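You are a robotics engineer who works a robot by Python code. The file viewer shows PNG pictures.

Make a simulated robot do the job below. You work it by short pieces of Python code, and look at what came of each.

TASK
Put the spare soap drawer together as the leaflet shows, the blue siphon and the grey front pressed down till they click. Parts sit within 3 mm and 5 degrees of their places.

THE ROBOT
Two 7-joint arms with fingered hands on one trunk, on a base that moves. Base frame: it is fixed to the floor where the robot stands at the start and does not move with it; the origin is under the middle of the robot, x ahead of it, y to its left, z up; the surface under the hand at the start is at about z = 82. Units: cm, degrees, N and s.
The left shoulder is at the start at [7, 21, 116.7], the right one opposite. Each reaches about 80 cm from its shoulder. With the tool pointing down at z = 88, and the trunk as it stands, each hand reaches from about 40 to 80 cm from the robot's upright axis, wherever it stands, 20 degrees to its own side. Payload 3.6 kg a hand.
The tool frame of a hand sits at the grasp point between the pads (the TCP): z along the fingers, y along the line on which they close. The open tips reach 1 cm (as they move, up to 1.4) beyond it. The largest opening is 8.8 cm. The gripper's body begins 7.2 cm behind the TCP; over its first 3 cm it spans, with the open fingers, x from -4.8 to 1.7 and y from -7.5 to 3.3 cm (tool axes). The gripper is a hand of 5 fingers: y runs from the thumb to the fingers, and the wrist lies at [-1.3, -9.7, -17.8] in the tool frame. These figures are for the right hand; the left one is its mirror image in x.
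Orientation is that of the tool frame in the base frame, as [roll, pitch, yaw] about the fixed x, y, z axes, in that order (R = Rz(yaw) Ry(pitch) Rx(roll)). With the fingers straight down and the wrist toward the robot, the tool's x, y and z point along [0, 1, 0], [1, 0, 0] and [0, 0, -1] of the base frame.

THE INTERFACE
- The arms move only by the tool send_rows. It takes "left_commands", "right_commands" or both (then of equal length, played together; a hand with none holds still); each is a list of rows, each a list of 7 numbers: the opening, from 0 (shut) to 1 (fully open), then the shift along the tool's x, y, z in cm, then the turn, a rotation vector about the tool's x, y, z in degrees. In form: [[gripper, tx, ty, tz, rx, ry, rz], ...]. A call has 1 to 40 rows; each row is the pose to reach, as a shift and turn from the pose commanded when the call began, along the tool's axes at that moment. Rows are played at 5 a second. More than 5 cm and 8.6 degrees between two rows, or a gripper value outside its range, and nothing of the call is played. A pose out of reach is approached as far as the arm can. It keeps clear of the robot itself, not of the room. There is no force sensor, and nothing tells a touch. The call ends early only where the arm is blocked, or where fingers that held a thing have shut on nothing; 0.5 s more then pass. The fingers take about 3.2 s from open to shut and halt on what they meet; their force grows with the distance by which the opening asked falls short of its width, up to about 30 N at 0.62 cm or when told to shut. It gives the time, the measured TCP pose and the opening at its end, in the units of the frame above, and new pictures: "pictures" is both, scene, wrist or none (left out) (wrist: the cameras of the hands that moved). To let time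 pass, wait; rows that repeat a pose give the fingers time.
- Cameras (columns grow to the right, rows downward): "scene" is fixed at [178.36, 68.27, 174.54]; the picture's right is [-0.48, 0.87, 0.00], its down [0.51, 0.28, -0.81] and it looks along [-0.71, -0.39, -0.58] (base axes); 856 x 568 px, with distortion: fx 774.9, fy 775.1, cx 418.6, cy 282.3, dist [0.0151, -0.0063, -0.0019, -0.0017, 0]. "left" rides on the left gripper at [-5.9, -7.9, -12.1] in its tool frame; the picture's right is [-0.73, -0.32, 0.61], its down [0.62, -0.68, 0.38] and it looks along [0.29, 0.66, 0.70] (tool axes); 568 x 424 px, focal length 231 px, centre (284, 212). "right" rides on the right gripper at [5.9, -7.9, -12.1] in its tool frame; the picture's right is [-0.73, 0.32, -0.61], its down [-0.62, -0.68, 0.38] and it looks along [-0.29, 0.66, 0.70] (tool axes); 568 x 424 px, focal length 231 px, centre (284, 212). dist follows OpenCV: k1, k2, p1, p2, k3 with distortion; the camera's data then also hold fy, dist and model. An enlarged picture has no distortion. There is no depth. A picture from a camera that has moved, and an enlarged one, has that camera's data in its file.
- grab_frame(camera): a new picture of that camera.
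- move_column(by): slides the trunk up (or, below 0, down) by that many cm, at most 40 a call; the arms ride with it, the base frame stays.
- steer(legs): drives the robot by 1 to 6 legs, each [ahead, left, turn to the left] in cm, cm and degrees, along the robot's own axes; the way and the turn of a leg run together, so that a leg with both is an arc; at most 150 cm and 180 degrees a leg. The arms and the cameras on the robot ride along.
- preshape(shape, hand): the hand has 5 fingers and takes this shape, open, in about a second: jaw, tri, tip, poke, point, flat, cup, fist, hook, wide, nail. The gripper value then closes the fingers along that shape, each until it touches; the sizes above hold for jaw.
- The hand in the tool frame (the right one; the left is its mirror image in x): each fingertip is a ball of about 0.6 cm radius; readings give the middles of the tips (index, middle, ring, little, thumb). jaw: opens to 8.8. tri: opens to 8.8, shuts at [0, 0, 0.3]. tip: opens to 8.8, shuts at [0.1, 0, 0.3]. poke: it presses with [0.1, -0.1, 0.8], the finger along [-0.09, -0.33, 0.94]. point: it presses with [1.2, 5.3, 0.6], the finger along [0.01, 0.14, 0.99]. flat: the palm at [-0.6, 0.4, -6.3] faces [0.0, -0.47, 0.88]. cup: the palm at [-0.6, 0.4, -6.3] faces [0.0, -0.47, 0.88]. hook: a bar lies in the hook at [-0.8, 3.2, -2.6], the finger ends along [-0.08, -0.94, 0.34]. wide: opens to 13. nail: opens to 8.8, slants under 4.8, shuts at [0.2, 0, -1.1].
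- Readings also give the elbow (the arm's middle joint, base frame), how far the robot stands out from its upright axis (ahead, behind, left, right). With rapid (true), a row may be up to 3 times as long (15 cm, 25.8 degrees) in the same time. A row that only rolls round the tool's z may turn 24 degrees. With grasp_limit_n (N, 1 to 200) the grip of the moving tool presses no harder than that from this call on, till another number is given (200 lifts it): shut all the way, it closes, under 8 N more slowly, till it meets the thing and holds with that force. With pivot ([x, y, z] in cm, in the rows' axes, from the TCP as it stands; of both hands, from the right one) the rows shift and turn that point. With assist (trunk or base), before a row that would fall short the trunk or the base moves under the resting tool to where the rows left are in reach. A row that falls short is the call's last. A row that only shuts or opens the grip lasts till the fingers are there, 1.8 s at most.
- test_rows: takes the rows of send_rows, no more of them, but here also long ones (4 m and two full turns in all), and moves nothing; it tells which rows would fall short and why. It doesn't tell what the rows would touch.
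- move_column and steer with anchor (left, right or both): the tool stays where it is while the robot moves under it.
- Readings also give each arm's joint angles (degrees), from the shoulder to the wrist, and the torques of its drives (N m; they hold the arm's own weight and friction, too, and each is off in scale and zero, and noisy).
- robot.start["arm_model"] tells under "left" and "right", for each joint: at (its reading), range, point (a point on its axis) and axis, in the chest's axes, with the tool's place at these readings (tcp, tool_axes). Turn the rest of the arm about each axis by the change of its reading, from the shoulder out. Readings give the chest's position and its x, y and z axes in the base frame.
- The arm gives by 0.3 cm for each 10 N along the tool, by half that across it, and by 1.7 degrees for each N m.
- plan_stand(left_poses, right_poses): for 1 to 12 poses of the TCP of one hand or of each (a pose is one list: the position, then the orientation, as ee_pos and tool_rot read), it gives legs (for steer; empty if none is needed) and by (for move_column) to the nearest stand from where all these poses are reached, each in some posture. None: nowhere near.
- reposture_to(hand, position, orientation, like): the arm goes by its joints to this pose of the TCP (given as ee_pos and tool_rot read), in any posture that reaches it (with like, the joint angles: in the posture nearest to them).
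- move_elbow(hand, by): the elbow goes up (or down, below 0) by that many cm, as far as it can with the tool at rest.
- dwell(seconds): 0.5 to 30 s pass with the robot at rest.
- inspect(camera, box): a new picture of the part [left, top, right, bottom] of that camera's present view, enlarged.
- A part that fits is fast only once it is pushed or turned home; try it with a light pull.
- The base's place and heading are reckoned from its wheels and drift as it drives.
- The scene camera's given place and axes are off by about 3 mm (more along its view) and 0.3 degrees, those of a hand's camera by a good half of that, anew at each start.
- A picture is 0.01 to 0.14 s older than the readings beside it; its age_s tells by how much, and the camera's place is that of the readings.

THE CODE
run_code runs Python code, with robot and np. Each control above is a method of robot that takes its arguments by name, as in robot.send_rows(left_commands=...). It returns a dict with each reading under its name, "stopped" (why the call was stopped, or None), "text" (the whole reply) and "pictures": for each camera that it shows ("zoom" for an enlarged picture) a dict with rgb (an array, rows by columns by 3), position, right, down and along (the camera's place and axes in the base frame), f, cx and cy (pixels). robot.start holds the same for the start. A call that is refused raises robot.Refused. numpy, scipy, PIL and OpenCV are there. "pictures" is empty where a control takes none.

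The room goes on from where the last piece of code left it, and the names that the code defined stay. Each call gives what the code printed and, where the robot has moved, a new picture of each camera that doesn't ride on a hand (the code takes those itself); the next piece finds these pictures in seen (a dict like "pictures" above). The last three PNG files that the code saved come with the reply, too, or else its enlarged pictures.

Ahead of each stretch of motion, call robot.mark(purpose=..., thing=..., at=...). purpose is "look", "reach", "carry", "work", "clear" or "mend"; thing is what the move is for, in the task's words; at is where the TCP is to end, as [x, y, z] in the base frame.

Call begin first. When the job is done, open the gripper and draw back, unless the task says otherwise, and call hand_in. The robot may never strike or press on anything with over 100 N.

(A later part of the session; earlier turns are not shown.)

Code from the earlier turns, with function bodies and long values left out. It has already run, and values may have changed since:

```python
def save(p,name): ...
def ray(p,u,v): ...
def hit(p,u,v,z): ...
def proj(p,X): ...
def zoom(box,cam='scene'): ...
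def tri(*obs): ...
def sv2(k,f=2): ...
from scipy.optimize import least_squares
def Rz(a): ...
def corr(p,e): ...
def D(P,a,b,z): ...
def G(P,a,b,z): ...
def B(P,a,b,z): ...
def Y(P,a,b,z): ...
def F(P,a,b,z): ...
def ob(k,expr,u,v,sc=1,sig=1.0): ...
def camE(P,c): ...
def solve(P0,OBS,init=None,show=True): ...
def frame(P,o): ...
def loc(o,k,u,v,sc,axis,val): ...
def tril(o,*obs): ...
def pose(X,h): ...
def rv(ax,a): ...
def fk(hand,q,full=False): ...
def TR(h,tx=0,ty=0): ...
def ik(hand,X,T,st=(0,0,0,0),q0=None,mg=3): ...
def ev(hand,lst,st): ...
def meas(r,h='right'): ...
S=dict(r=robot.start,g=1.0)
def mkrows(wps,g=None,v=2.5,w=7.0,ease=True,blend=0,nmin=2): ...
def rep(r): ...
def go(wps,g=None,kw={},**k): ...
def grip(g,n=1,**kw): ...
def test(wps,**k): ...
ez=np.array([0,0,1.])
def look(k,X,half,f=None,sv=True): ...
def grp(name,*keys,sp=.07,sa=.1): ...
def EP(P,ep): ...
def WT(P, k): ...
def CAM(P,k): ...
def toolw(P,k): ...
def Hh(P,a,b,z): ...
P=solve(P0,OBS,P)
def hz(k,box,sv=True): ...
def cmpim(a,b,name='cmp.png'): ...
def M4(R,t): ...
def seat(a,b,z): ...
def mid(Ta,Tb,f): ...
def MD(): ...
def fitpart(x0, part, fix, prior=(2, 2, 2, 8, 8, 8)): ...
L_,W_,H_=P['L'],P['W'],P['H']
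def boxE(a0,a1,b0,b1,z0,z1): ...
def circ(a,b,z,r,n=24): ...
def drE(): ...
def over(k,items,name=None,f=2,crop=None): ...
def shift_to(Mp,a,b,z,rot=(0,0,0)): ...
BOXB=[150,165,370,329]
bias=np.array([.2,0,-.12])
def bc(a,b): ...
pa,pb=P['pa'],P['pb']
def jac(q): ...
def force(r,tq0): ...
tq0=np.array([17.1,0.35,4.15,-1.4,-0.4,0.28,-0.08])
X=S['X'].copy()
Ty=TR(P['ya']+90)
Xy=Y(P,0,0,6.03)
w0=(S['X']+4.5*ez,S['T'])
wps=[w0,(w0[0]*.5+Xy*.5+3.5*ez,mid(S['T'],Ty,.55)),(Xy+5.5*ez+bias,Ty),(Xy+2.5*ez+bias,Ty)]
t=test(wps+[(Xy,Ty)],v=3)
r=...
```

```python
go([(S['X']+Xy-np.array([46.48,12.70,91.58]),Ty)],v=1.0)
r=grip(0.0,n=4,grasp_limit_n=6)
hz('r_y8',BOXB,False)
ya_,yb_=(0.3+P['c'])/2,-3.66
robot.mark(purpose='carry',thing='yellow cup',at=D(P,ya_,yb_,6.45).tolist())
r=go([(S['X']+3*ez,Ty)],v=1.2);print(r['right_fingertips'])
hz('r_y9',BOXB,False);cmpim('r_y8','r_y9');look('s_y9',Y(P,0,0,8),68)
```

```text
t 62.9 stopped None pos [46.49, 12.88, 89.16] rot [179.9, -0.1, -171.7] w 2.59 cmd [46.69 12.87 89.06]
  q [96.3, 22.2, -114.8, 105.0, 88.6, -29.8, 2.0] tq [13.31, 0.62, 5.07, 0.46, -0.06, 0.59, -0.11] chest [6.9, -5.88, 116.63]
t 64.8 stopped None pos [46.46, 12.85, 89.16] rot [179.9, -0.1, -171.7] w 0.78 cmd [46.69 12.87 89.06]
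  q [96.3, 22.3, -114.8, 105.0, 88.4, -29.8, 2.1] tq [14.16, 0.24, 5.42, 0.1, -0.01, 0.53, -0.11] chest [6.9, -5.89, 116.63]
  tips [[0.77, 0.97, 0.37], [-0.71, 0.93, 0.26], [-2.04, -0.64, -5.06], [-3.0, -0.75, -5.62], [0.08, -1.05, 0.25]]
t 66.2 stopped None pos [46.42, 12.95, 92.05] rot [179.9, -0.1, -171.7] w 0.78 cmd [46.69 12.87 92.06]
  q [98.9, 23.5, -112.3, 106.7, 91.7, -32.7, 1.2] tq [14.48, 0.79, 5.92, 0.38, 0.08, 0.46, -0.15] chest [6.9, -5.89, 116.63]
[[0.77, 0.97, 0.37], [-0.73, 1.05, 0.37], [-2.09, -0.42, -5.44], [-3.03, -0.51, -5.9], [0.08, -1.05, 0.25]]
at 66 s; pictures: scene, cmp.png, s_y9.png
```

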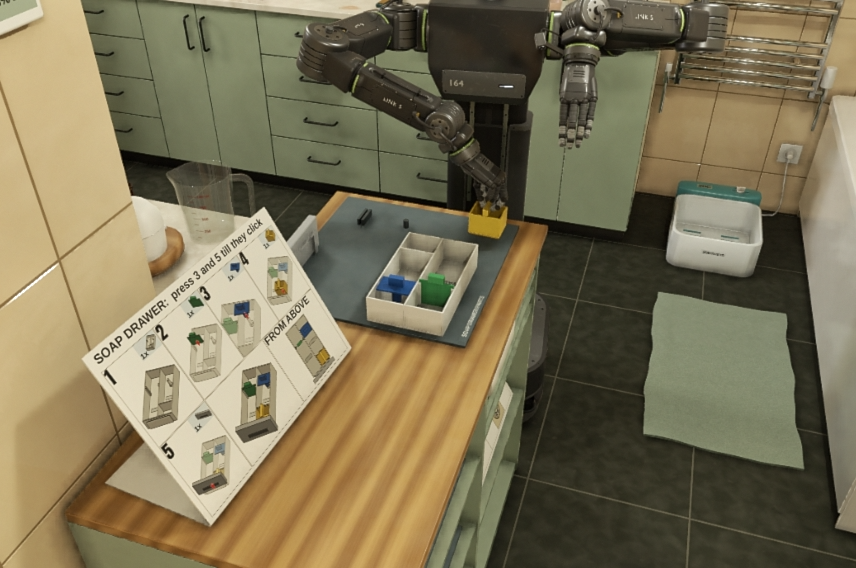

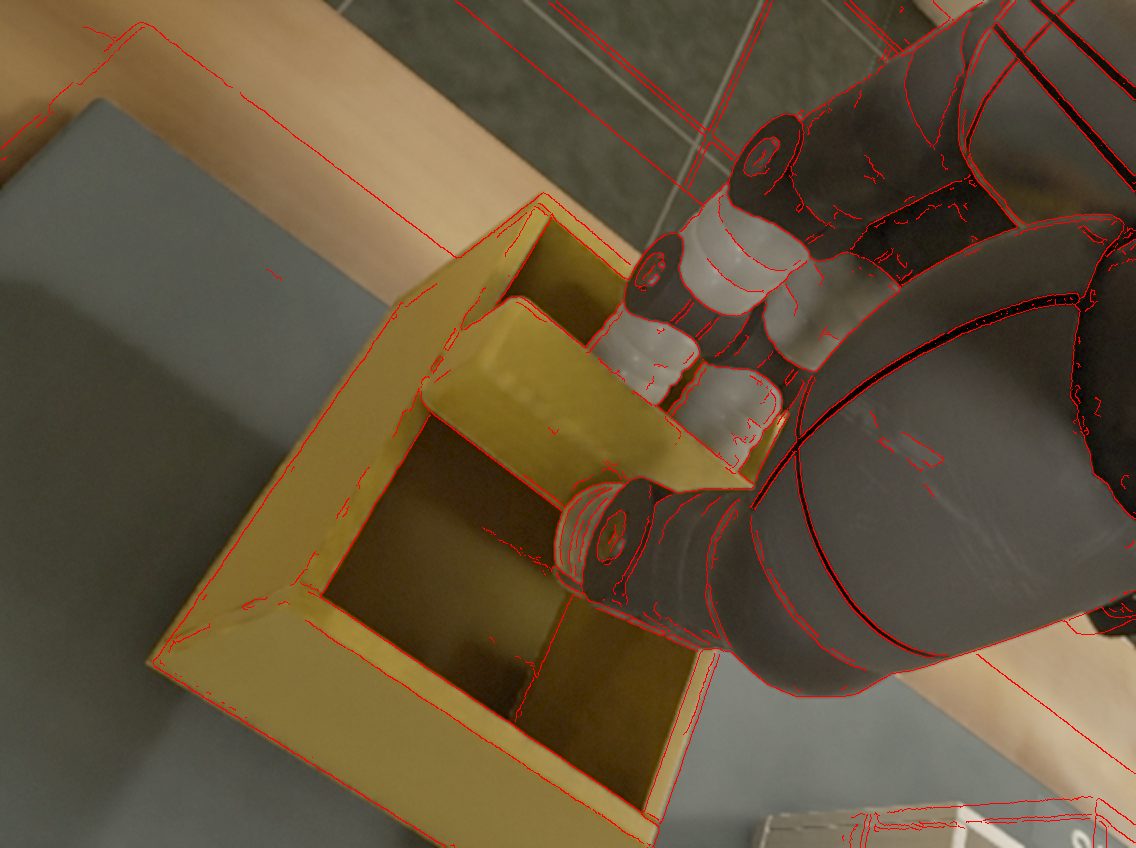

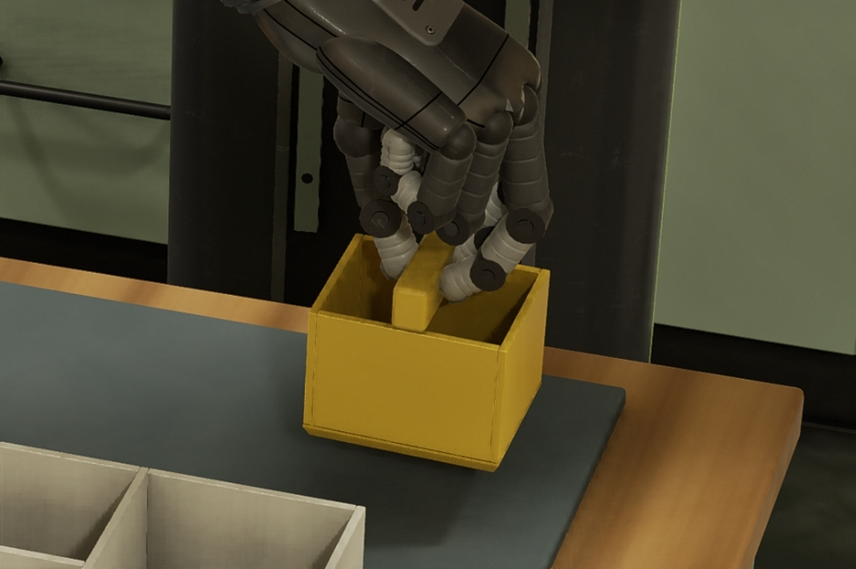

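```python
Tq=TR(P['da']+90);Xq=D(P,ya_+.13,yb_,H_+1.1+6.03)+bias
wps=[(S['X']*.85+Xq*.15+3.8*ez,Ty),(S['X']*.12+Xq*.88+1.6*ez,Tq),(Xq,Tq)]
t=test(wps+[(Xq-6*ez,Tq)])
if 'every row' in t['text']:
    r=go(wps,v=2.0,blend=1.0);print(r['right_fingertips'])
    hz('r_y10',[130,190,370,369]);look('s_y10',D(P,6,-2,6),68);look('l_y10',D(P,6,0,6),110)
```

```text
every row is in reach
right fingertips at the last pose, as now bent (base frame): [[60.1, 5.5, 89.3], [61.6, 5.8, 89.2], [63.2, 4.6, 95.0], [64.2, 4.7, 95.5], [61.3, 3.6, 89.3]]
t 69.9 stopped None pos [61.05, 4.71, 95.64] rot [-179.8, 0.3, -170.0] w 0.69 cmd [61.27  4.65 95.57]
  q [93.6, 35.2, -100.5, 85.2, 117.4, -51.9, -42.4] tq [15.47, -0.55, 5.8, 0.17, 0.28, 0.41, -0.11] chest [6.93, -5.92, 116.66]
[[0.77, 0.97, 0.37], [-0.72, 0.95, 0.26], [-2.1, -0.34, -5.52], [-3.11, -0.45, -5.91], [0.08, -1.05, 0.25]]
at 70 s; pictures: scene, r_y10.png, s_y10.png, l_y10.png
```

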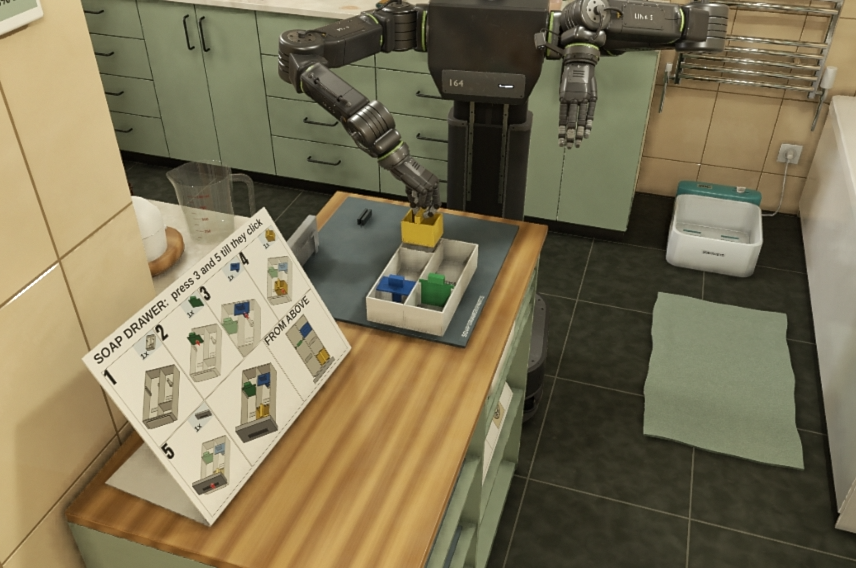

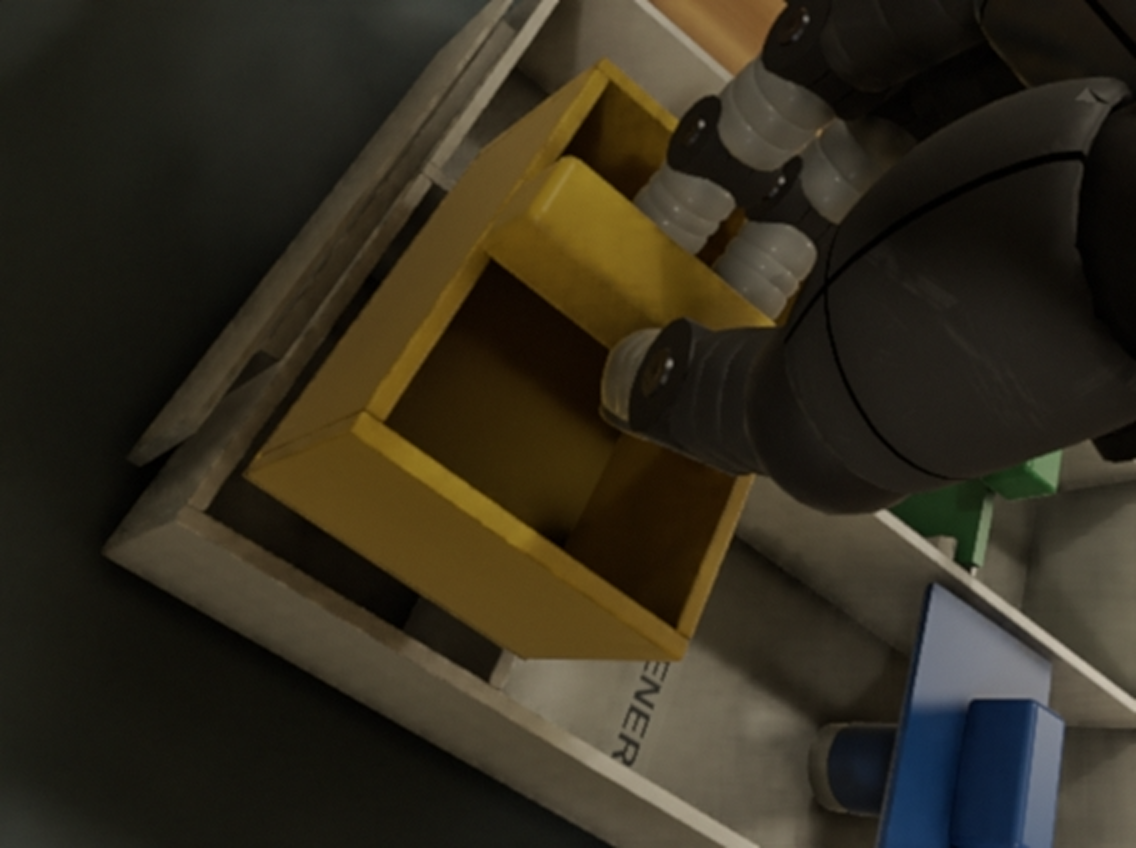

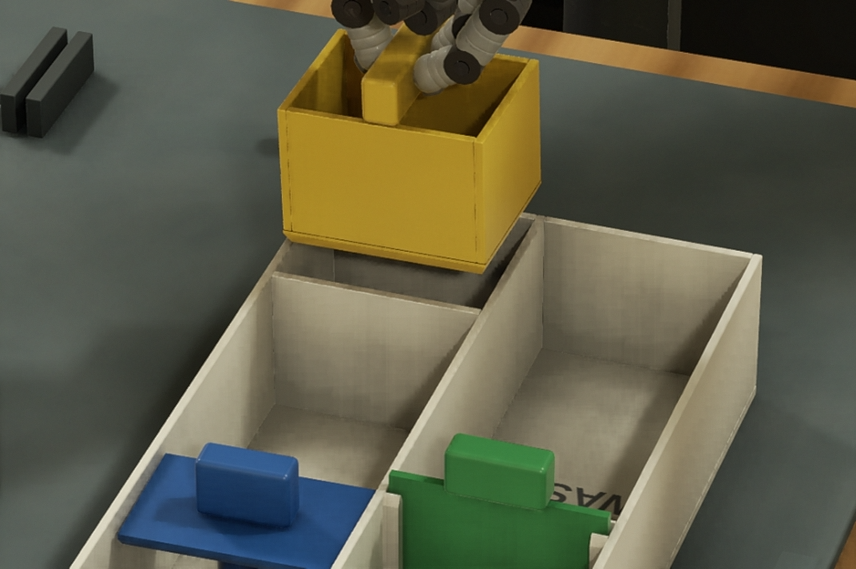

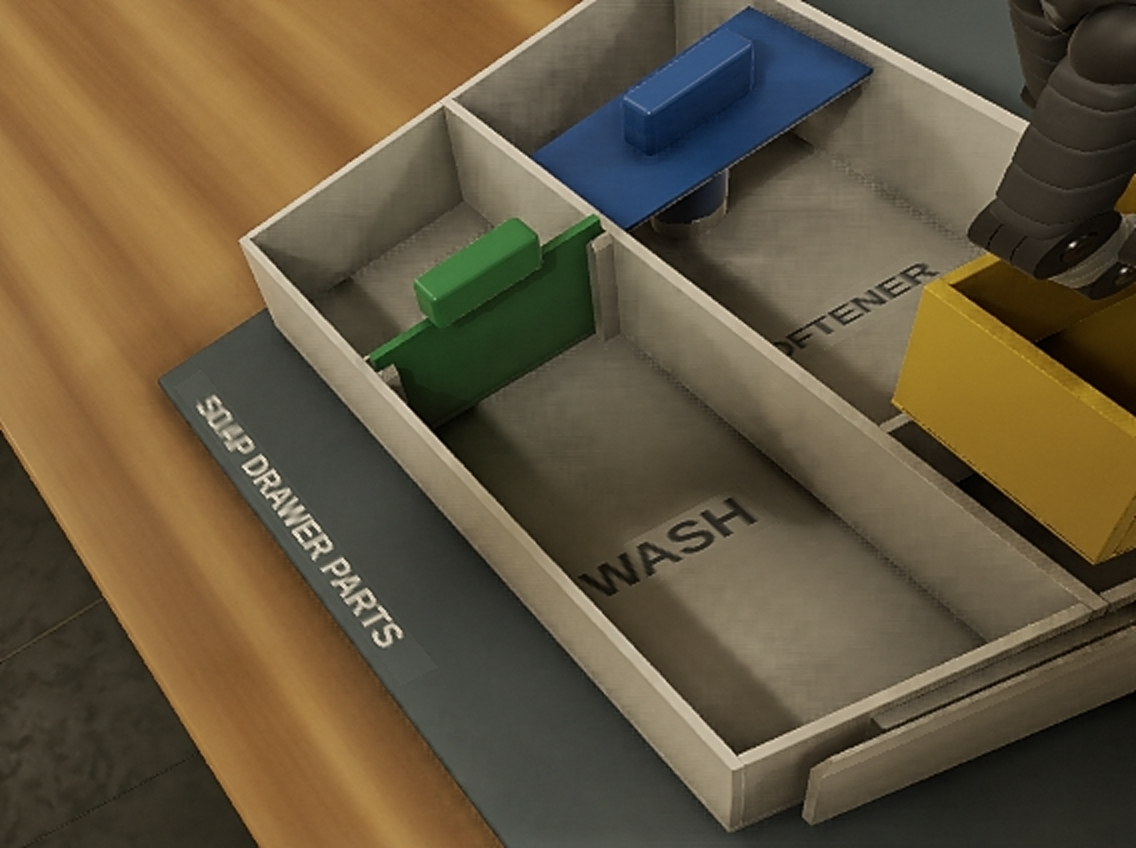

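```python
def fitdrawer(obs):
    def res(x):
        Q=dict(P);Q['dx'],Q['dy'],Q['da']=x
        return np.concatenate([proj(CAM(P,k),D(Q,*p))-[u,v] for k,p,u,v in obs])
    x0=[P['dx'],P['dy'],P['da']];r=least_squares(res,x0);print('drawer moved',(r.x-x0).round(2),r.fun.round(1));P['dx'],P['dy'],P['da']=r.x
c_=P['c']
fitdrawer([('s_d6',(0,-W_/2,H_),336,39.5),('s_d6',(0,W_/2,H_),729.5,110.5),('s_d6',(L_,W_/2,H_),530,501.5),('s_y10',(0,W_/2,H_),763,255),('s_y10',(c_+.3,-.15,H_),475,315),('s_y10',(c_,-W_/2+.3,H_),276,272)])
def yc(a,b,z=5.0): return (a*2.71,b*3.44,z)
part={'s_y10':[(yc(1,-1),277,109),(yc(1,1),485,139),(yc(-1,1),540,60),(yc(-1,-1),338,28),(yc(1,-1,0),yc(1,-1),283,228),(yc(-1,1,0),yc(-1,1),541,180),(yc(1,1,0),yc(1,1),485,262)],
 'l_y10':[(yc(1,1),923,288),(yc(1,1,0),yc(1,1),893,400),(yc(-1,1,0),yc(-1,1),1101,560),(yc(1,1),yc(-1,1),1130,434)],
 'r_y10':[(yc(-1,1),605,57),(yc(-1,-1),351,430),(yc(1,-1),682,659),(yc(-1,-1,0),yc(-1,-1),246,474),(yc(1,-1,0),yc(1,-1),525,659)]}
fix={'s_y10':[((0,W_/2,H_),763,255),((c_+.3,-.15,H_),475,315),((c_,-W_/2+.3,H_),276,272)],
 'l_y10':[((L_,W_/2,H_),239,240),((.3,W_/2-.3,H_),738,755),((c_+.3,-.15,H_),879,425),((L_,.15,H_),442,102),((.3,.15,H_),1081,602)],
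 'r_y10':[((0,-W_/2,H_),176,517),((.3,-W_/2+.3,H_),205,512),((0,-W_/2,0),102,553),((c_,-W_/2+.3,H_),489,682),((0,-W_/2+.3,H_),(20,-W_/2+.3,H_),750,841),((0,-.15,H_),424,173)]}
Mp=fitpart([ya_,yb_,6.6,0,0,0],part,fix);print(ya_,yb_)
```

```text
drawer moved [ 0.18 -0.05  0.02] [ 0.3  0.7 -0.8 -0.  -0.4  0.1 -1.8  0.4  3.8 -0.4 -1.2 -0.6]
s_y10 [[1.0, -0.0], [-2.0, 3.0], [-1.0, -0.0], [1.0, -0.0], [-1.0, 0.0], [0.0, 0.0], [-1.0, 0.0]]
s_y10 [[-2.0, 0.0], [4.0, -0.0], [-1.0, -1.0]]
l_y10 [[1.0, -0.0], [-1.0, 0.0], [1.0, 0.0], [-0.0, 0.0]]
l_y10 [[1.0, 0.0], [0.0, -0.0], [-0.0, 1.0], [-2.0, -0.0], [1.0, -0.0]]
r_y10 [[-1.0, -2.0], [-0.0, 0.0], [1.0, 1.0], [-0.0, 0.0], [0.0, 0.0]]
r_y10 [[0.0, 3.0], [1.0, -0.0], [-0.0, -1.0], [-1.0, 0.0], [1.0, 0.0], [-2.0, 1.0]]
pose [ 3.04 -3.4   6.53  1.64 -0.43 -1.42] sd [0.02 0.02 0.03 0.21 0.29 0.16]
3.0961748175626003 -3.66
at 70 s; pictures: none, as the robot has not moved
```

```python
tq0=np.array(S['r']['right_joint torques'])
r=go([shift_to(Mp,ya_+.03,yb_,5.85),shift_to(Mp,ya_+.03,yb_,4.3)],v=.4,w=1.0,ease=False);print(r['right_fingertips'],force(r,tq0))
hz('r_y11',[130,190,370,369],False);cmpim('r_y10','r_y11');look('s_y11',D(P,6,-2,6),68);look('l_y11',D(P,6,0,6),110,sv=False)
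```

```text
t 71.8 stopped None pos [61.16, 4.61, 93.47] rot [-178.4, -0.7, -168.6] w 0.68 cmd [61.41  4.59 93.33]
  q [90.9, 33.5, -100.4, 82.1, 117.3, -53.1, -45.3] tq [15.13, 0.71, 5.9, -0.08, 0.18, 0.45, -0.14] chest [6.94, -5.92, 116.66]
[[0.77, 0.97, 0.37], [-0.72, 0.95, 0.26], [-2.1, -0.34, -5.52], [-3.11, -0.45, -5.91], [-0.11, -1.18, 0.32]] [ 0.7 -0.6  0.2]
at 72 s; pictures: scene, cmp.png, s_y11.png
```

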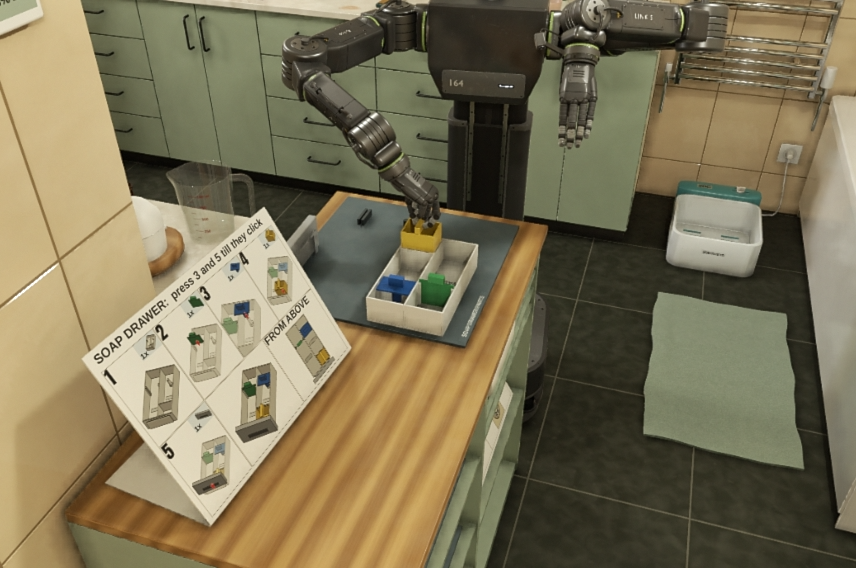

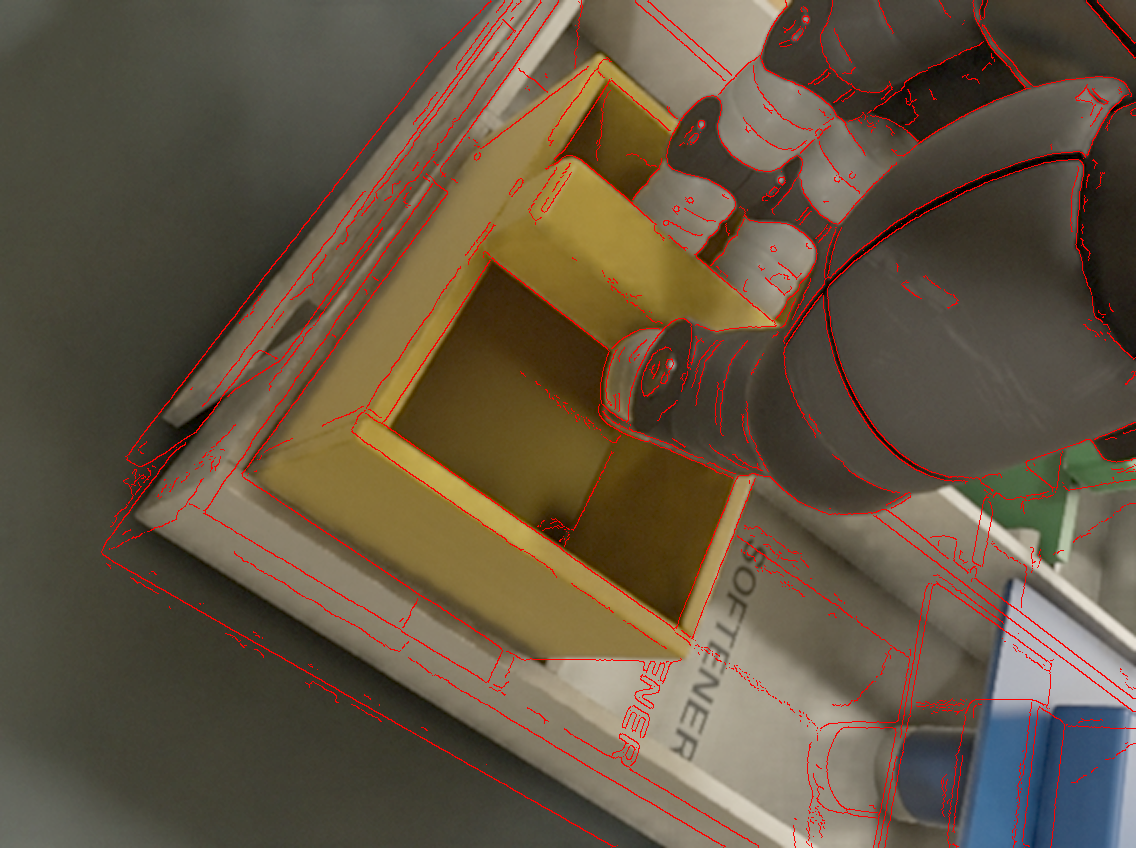

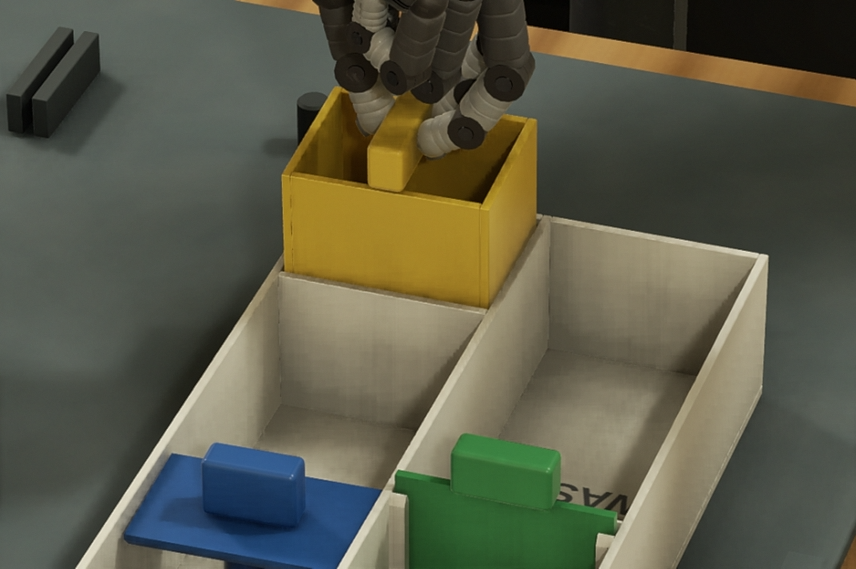

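```python
r=go([(S['X']-4.0*ez,S['T'])],v=.8);print(r['right_fingertips'],force(r,tq0))
hz('r_y12',[130,190,370,369],False);cmpim('r_y11','r_y12');look('s_y12',D(P,6,-2,6),68)
print(proj(CAM(P,'s_y12'),[D(P,ya_+2.71,yb_+3.44,5.4),D(P,ya_+2.71,yb_-3.44,5.4)]).round())
```

```text
t 73.4 stopped None pos [61.15, 4.81, 89.45] rot [-178.4, -0.7, -168.6] w 0.69 cmd [61.41  4.59 89.33]
  q [87.4, 32.5, -102.1, 80.4, 116.7, -49.5, -47.8] tq [14.74, -0.15, 5.17, -0.09, 0.03, 0.4, -0.17] chest [6.91, -5.93, 116.64]
[[0.77, 0.97, 0.37], [-0.72, 0.95, 0.26], [-2.1, -0.34, -5.52], [-3.11, -0.45, -5.91], [-0.02, -1.05, 0.28]] [ 0.8 -0.1 -1.9]
[[487. 309.]
 [284. 272.]]
at 73 s; pictures: scene, cmp.png, s_y12.png
```

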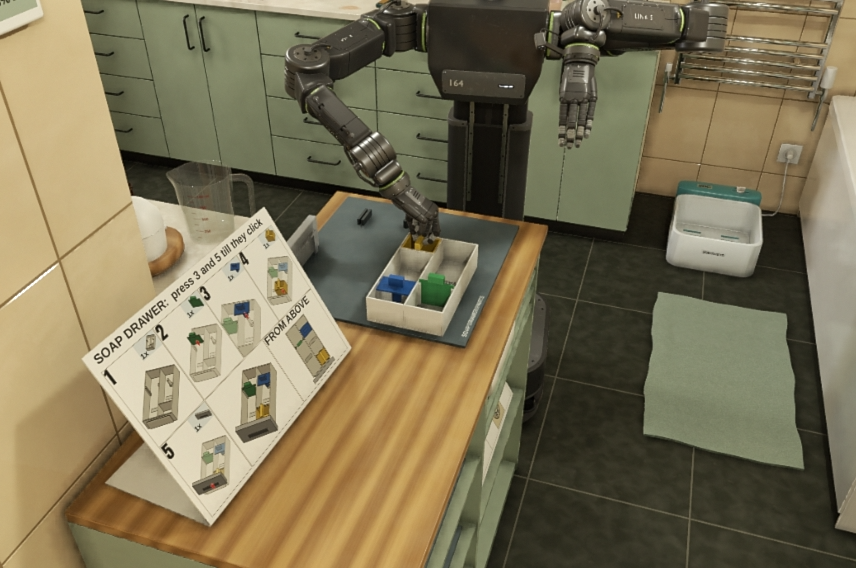

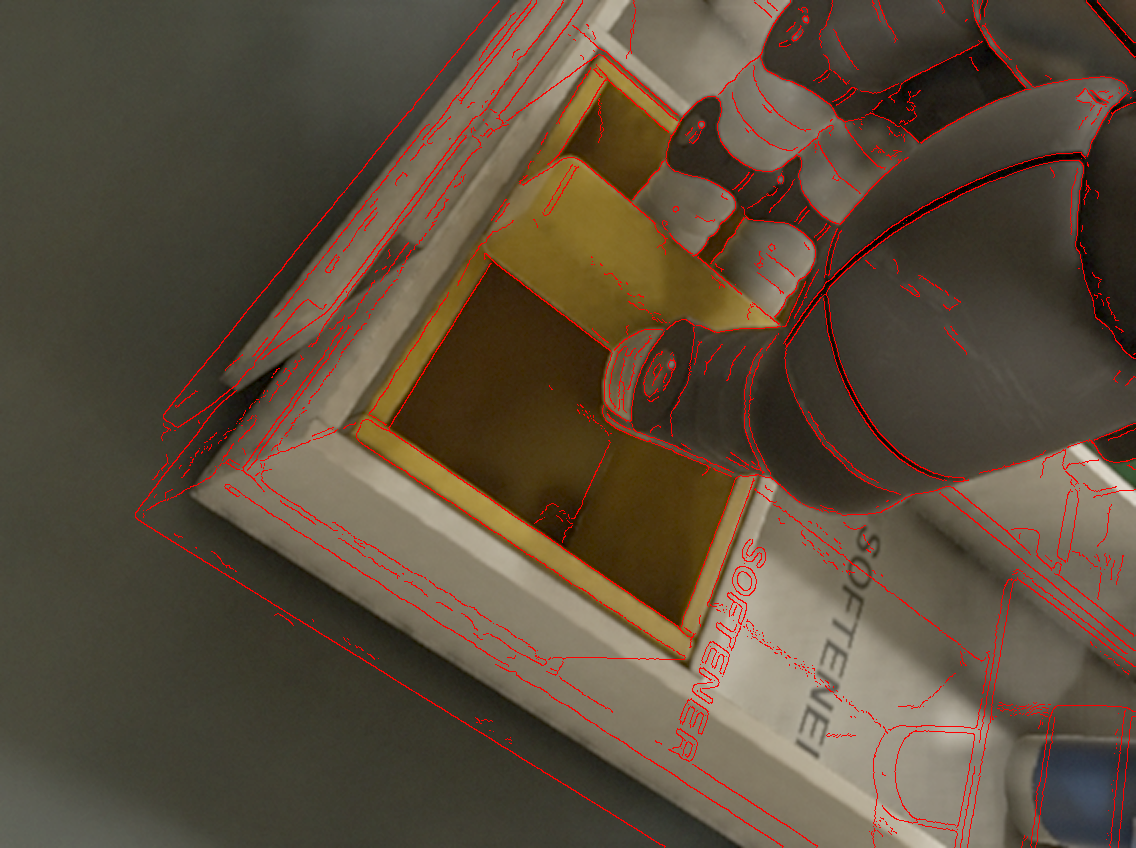

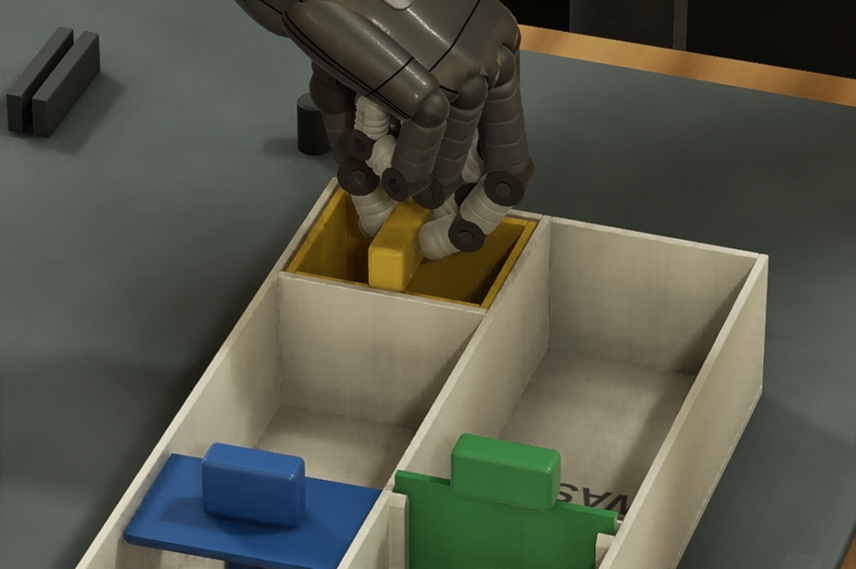

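```python
Tf=TR(P['fa']+90);Xf=F(P,0,-.9,6.45);Td=TR(P['da']);Xe=D(P,-1.65,0,6.45)
w0=(S['X']+4*ez,S['T'])
wps=[w0,(Xf+5*ez+bias,Tf),(Xf+2.6*ez+bias,Tf)]
t=test(wps+[(Xf,Tf),(Xf+4*ez,Tf),(Xf*.45+Xe*.55+7.5*ez-np.array([6,0,0]),mid(Tf,Td,.7)),(Xe+7*ez,Td),(Xe-ez,Td)],v=4,w=10)
if 'every row' in t['text']:
    robot.mark(purpose='clear',thing='yellow cup',at=w0[0].tolist())
    grip(0.3)
    robot.mark(purpose='reach',thing='grey front',at=Xf.tolist())
    r=go(wps,g=0.4,v=2.5,blend=1.0)
    look('r_f6',F(P,0,0,5),130);look('s_f6',F(P,-2,0,7),68);look('s_d7',D(P,12,0,4),75,sv=False);over('s_d7',[(MD(),drE(),(255,0,0))],crop=(100,0,760,520))
    print(toolw(P,'r_f6')[0],Xf)
```

```text
every row is in reach
right fingertips at the last pose, as now bent (base frame): [[56.5, 8.3, 88.3], [56.6, 6.7, 88.3], [55.7, 5.3, 94.1], [55.8, 4.3, 94.5], [54.5, 7.2, 88.3]]
t 75.3 stopped None pos [61.19, 4.73, 89.4] rot [-178.4, -0.7, -168.6] w 2.79 cmd [61.41  4.59 89.33]
  q [87.3, 32.5, -102.1, 80.3, 116.7, -49.4, -47.9] tq [15.49, 0.24, 5.58, 0.36, 0.24, 0.34, -0.13] chest [6.93, -5.92, 116.64]
  tips [[0.8, 1.81, 0.31], [-0.82, 1.89, 0.3], [-2.13, -0.65, -4.7], [-3.09, -0.63, -5.19], [0.01, -2.04, 0.26]]
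t 78.9 stopped None pos [73.88, -17.7, 92.08] rot [-179.9, -0.1, -168.5] w 3.39 cmd [ 73.96 -17.67  92.03]
  q [83.3, 42.7, -90.6, 44.5, 127.4, -79.2, -87.6] tq [14.94, 0.7, 3.74, 0.21, 0.36, 0.14, -0.13] chest [6.8, -6.03, 116.61]
[ 73.83755981 -17.59673107  92.12600374] [ 73.76020192 -17.66585683  89.54842731]
at 79 s; pictures: scene, r_f6.png, s_f6.png, o_s_d7.png
```

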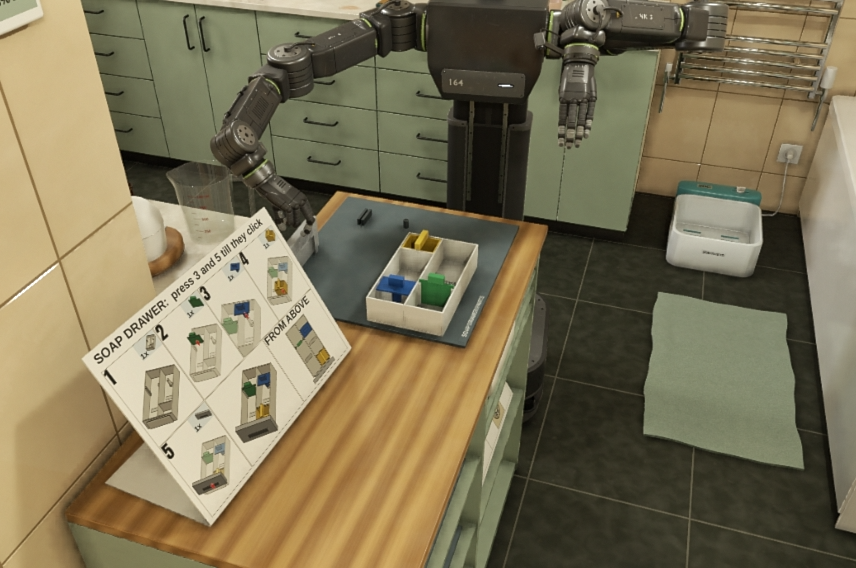

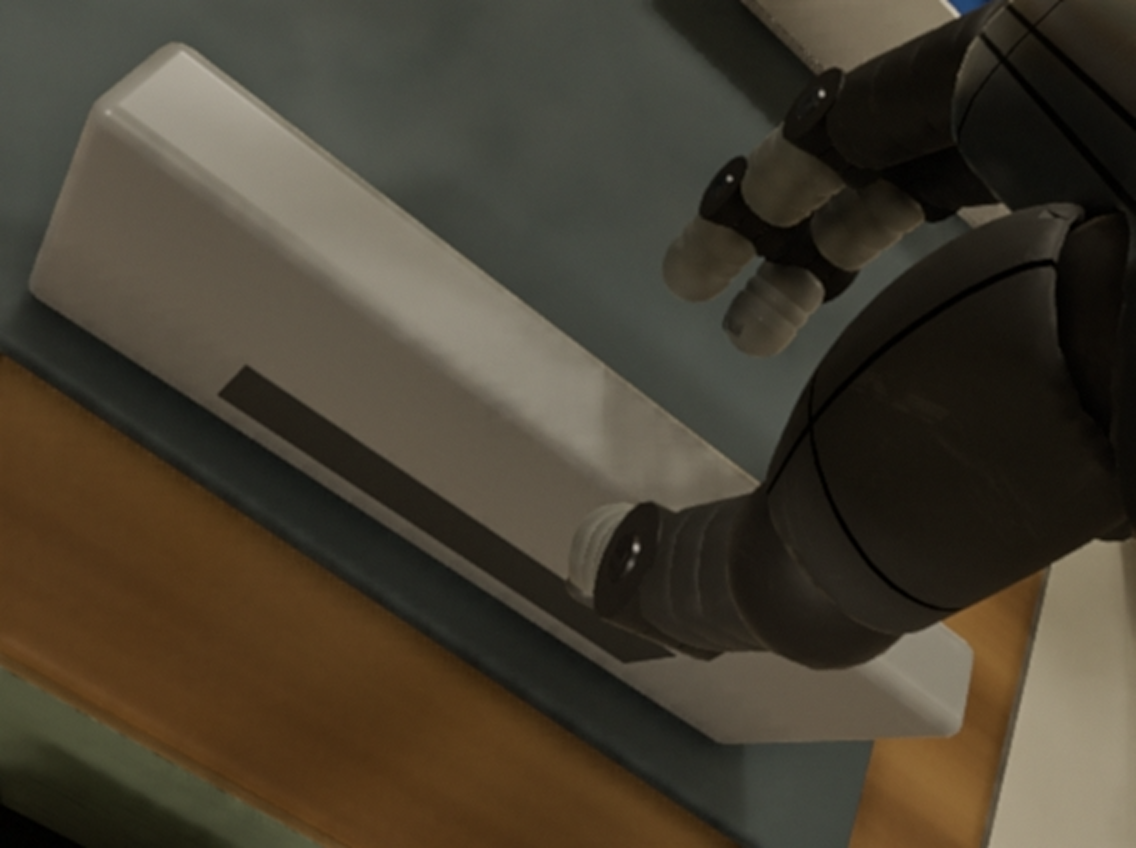

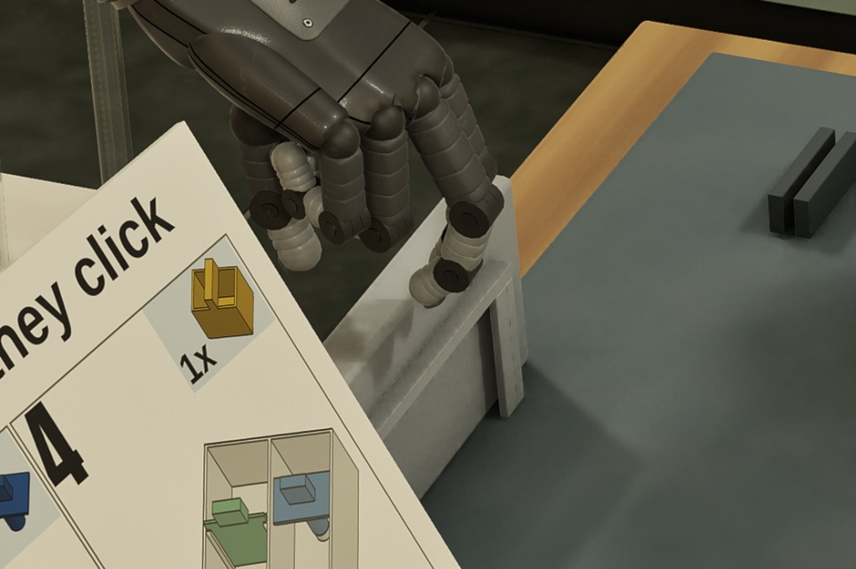

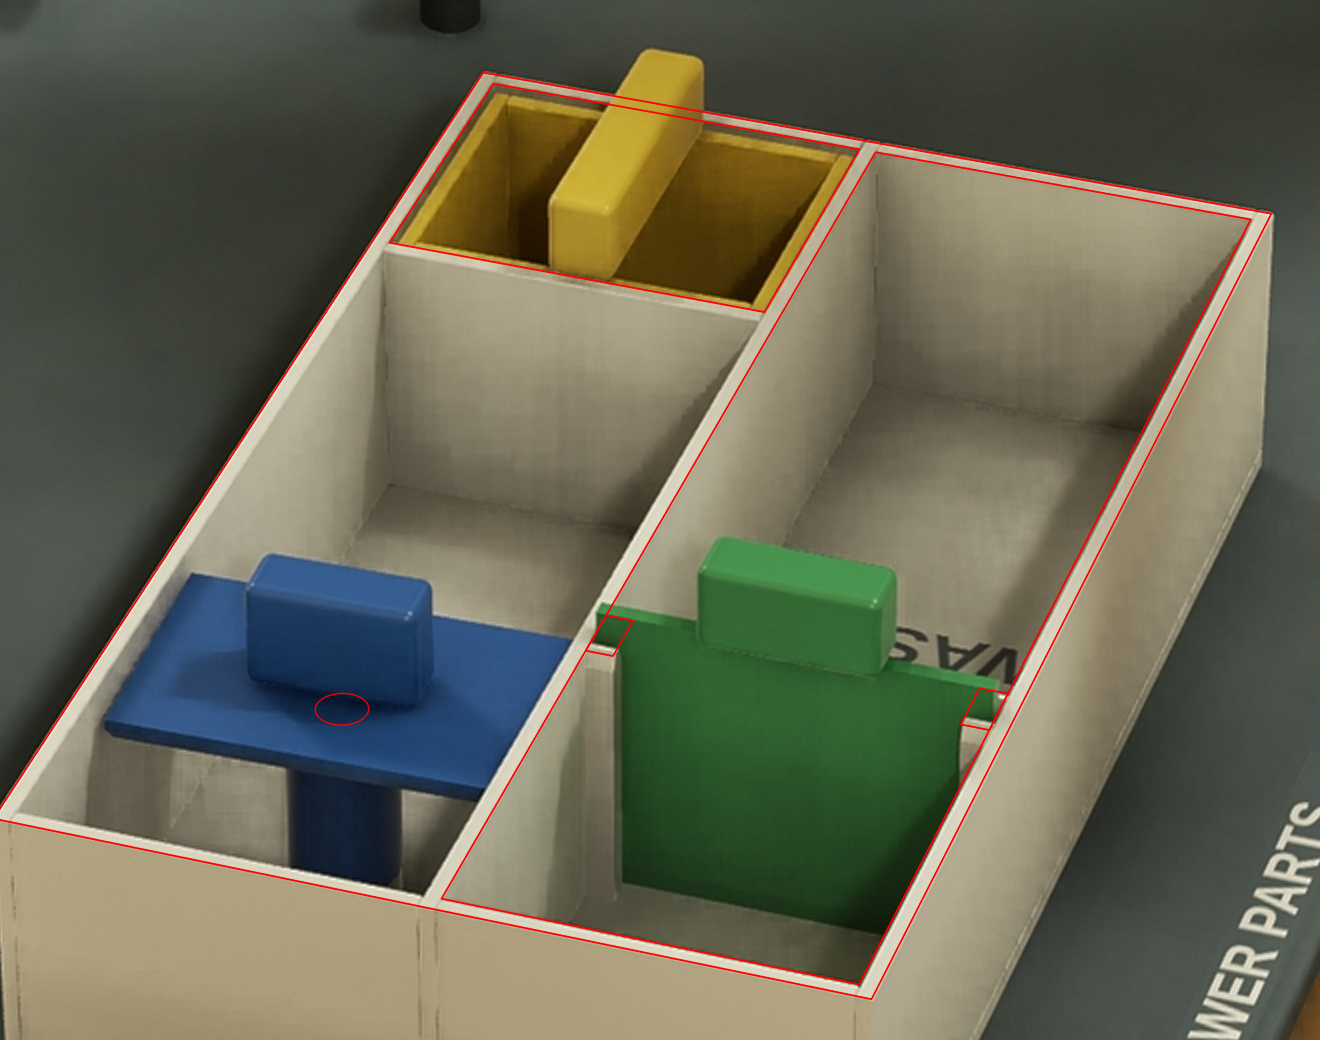

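```python
def MF(): return M4(Rz(P['fa']+90),F(P,0,0,0))
# front's own frame: a toward the drawer (0 = back face of the panel), b to the left, z up
fE=boxE(-1.8,0,-8.7,8.7,0,7.3)+boxE(0,.65,-6.59,6.59,0,5.33)+boxE(.65,.65,-5.21,5.21,0,4.78)
for k in ('r_f6','r_f','s_f'): over(k,[(MF(),fE,(255,0,0))],f=2,crop=(250,40,650,540) if k[0]=='s' else None)
print([loc('f','r_f6',u,v,2,1,-1.8) for u,v in [(247,365),(218,395),(625,663),(676,657)]])
```

```text
[array([-5.03, -1.8 ,  3.49]), array([-5.03, -1.8 ,  1.55]), array([ 4.74, -1.8 ,  1.56]), array([ 4.77, -1.8 ,  3.4 ])]
at 79 s; pictures: o_r_f6.png, o_r_f.png, o_s_f.png
```

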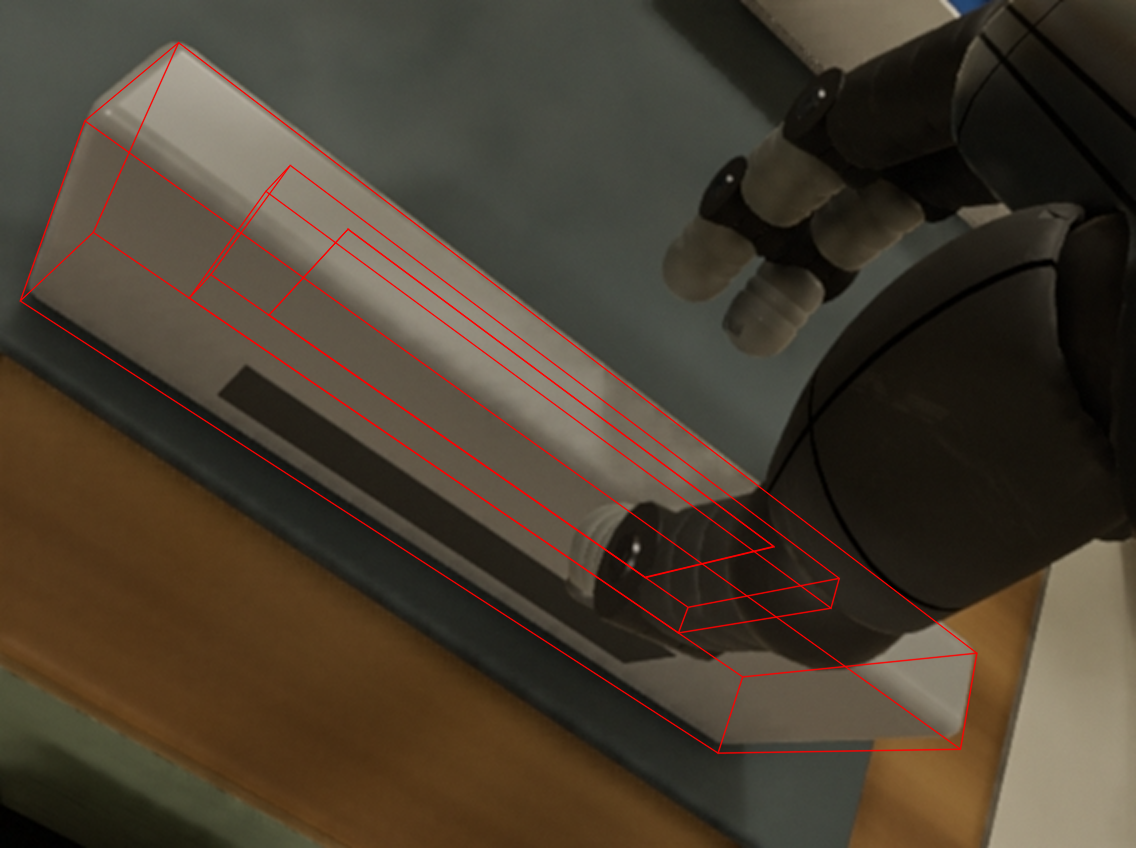

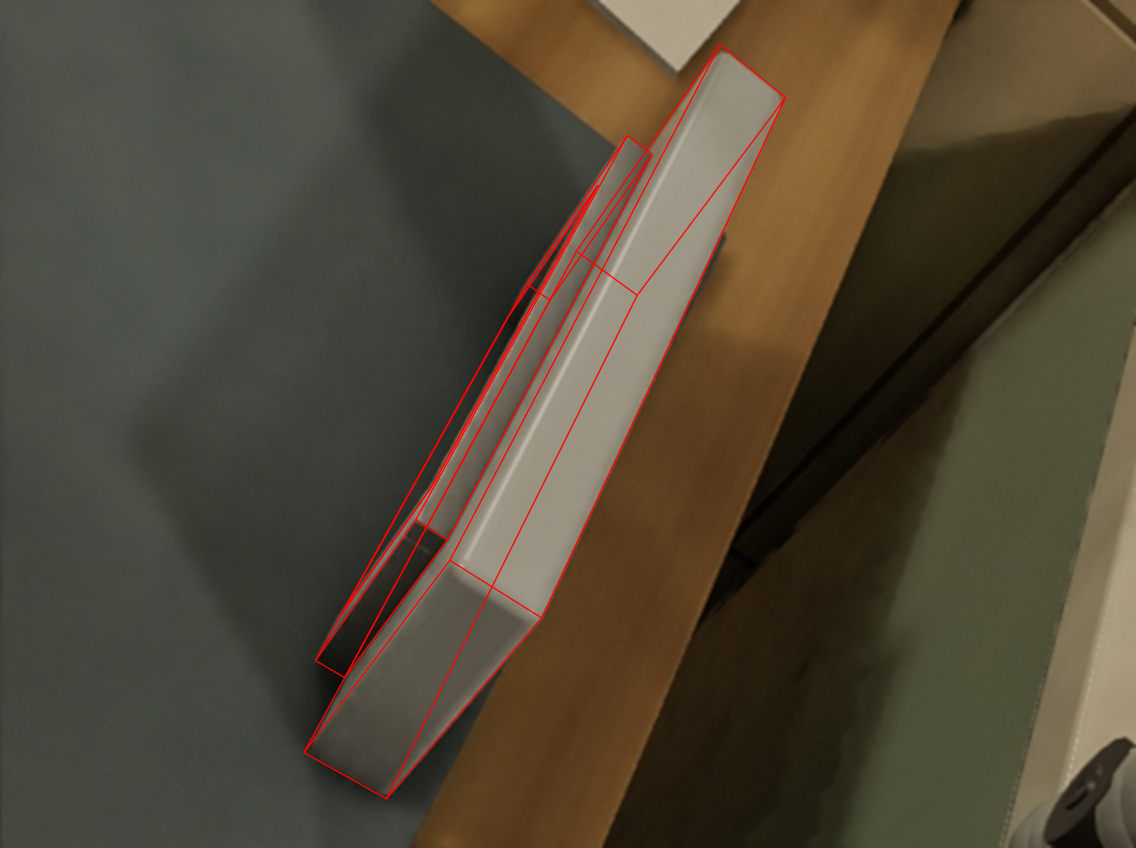

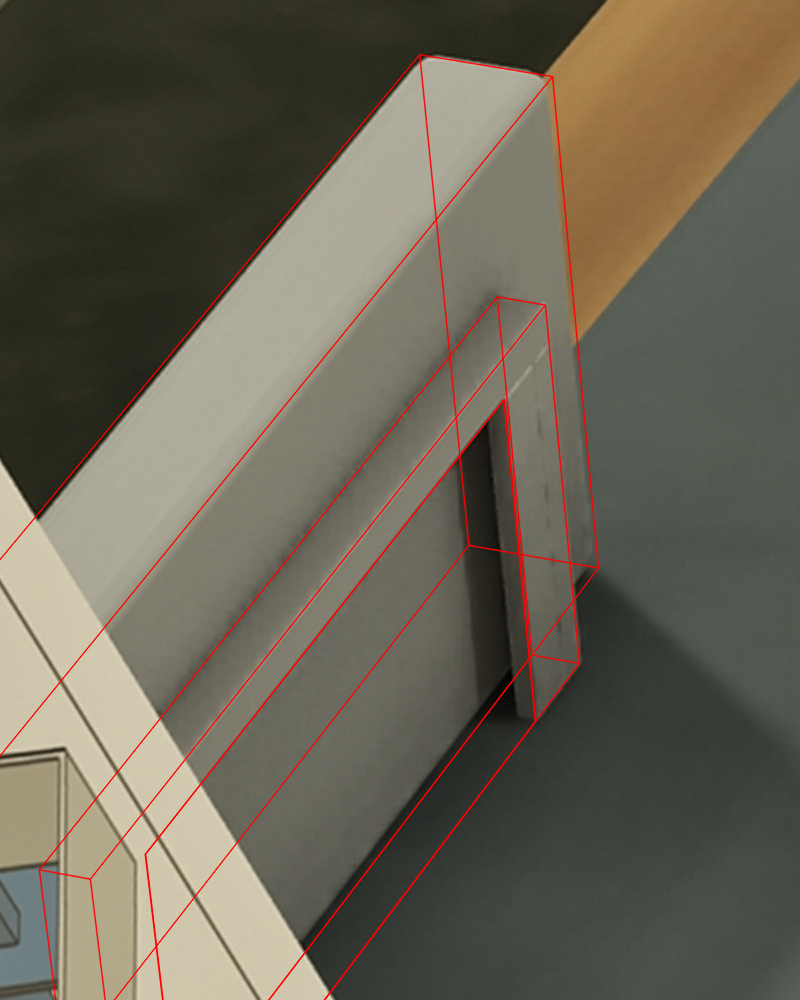

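```python
go([(S['X']+Xf-np.array([73.92,-17.70,92.11]),Tf)],g=0.34,v=1.0)
hz('r_f7',[100,140,400,364],False)
r=grip(0.0,n=4,grasp_limit_n=7)
hz('r_f8',[100,140,400,364],False)
robot.mark(purpose='carry',thing='grey front',at=Xe.tolist())
r=go([(S['X']+1.5*ez,Tf)],v=.6,ease=False);print(r['right_fingertips'])
hz('r_f9',[100,140,400,364],False);cmpim('r_f8','r_f9');look('s_f9',F(P,-2,0,7),68)
```

```text
t 80.2 stopped None pos [73.64, -17.64, 89.6] rot [-179.9, -0.1, -168.5] w 3.02 cmd [ 73.8  -17.63  89.47]
  q [81.4, 41.8, -93.0, 43.4, 129.6, -76.5, -90.0] tq [15.11, 0.92, 3.79, 0.2, 0.41, 0.1, -0.15] chest [6.78, -5.99, 116.68]
t 82.1 stopped None pos [73.63, -17.62, 89.59] rot [-179.9, -0.1, -168.5] w 1.19 cmd [ 73.8  -17.63  89.47]
  q [81.4, 41.8, -93.0, 43.4, 129.6, -76.5, -90.1] tq [15.4, 1.21, 3.75, 0.32, 0.44, 0.07, -0.13] chest [6.77, -5.99, 116.68]
  tips [[0.71, 1.38, 0.43], [-0.84, 1.38, 0.31], [-2.04, -0.58, -5.16], [-3.05, -0.72, -5.59], [0.03, -1.29, 0.31]]
t 83.2 stopped None pos [73.61, -17.73, 90.86] rot [-179.9, -0.1, -168.5] w 1.2 cmd [ 73.8  -17.63  90.97]
  q [82.9, 43.1, -92.6, 45.7, 128.9, -77.2, -88.2] tq [16.36, 1.6, 4.3, 0.38, 0.49, -0.03, -0.09] chest [6.78, -6.0, 116.67]
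[[0.71, 1.26, 0.37], [-0.84, 1.38, 0.31], [-2.11, -0.58, -5.44], [-3.1, -0.55, -5.93], [0.03, -1.29, 0.31]]
at 83 s; pictures: scene, cmp.png, s_f9.png
```

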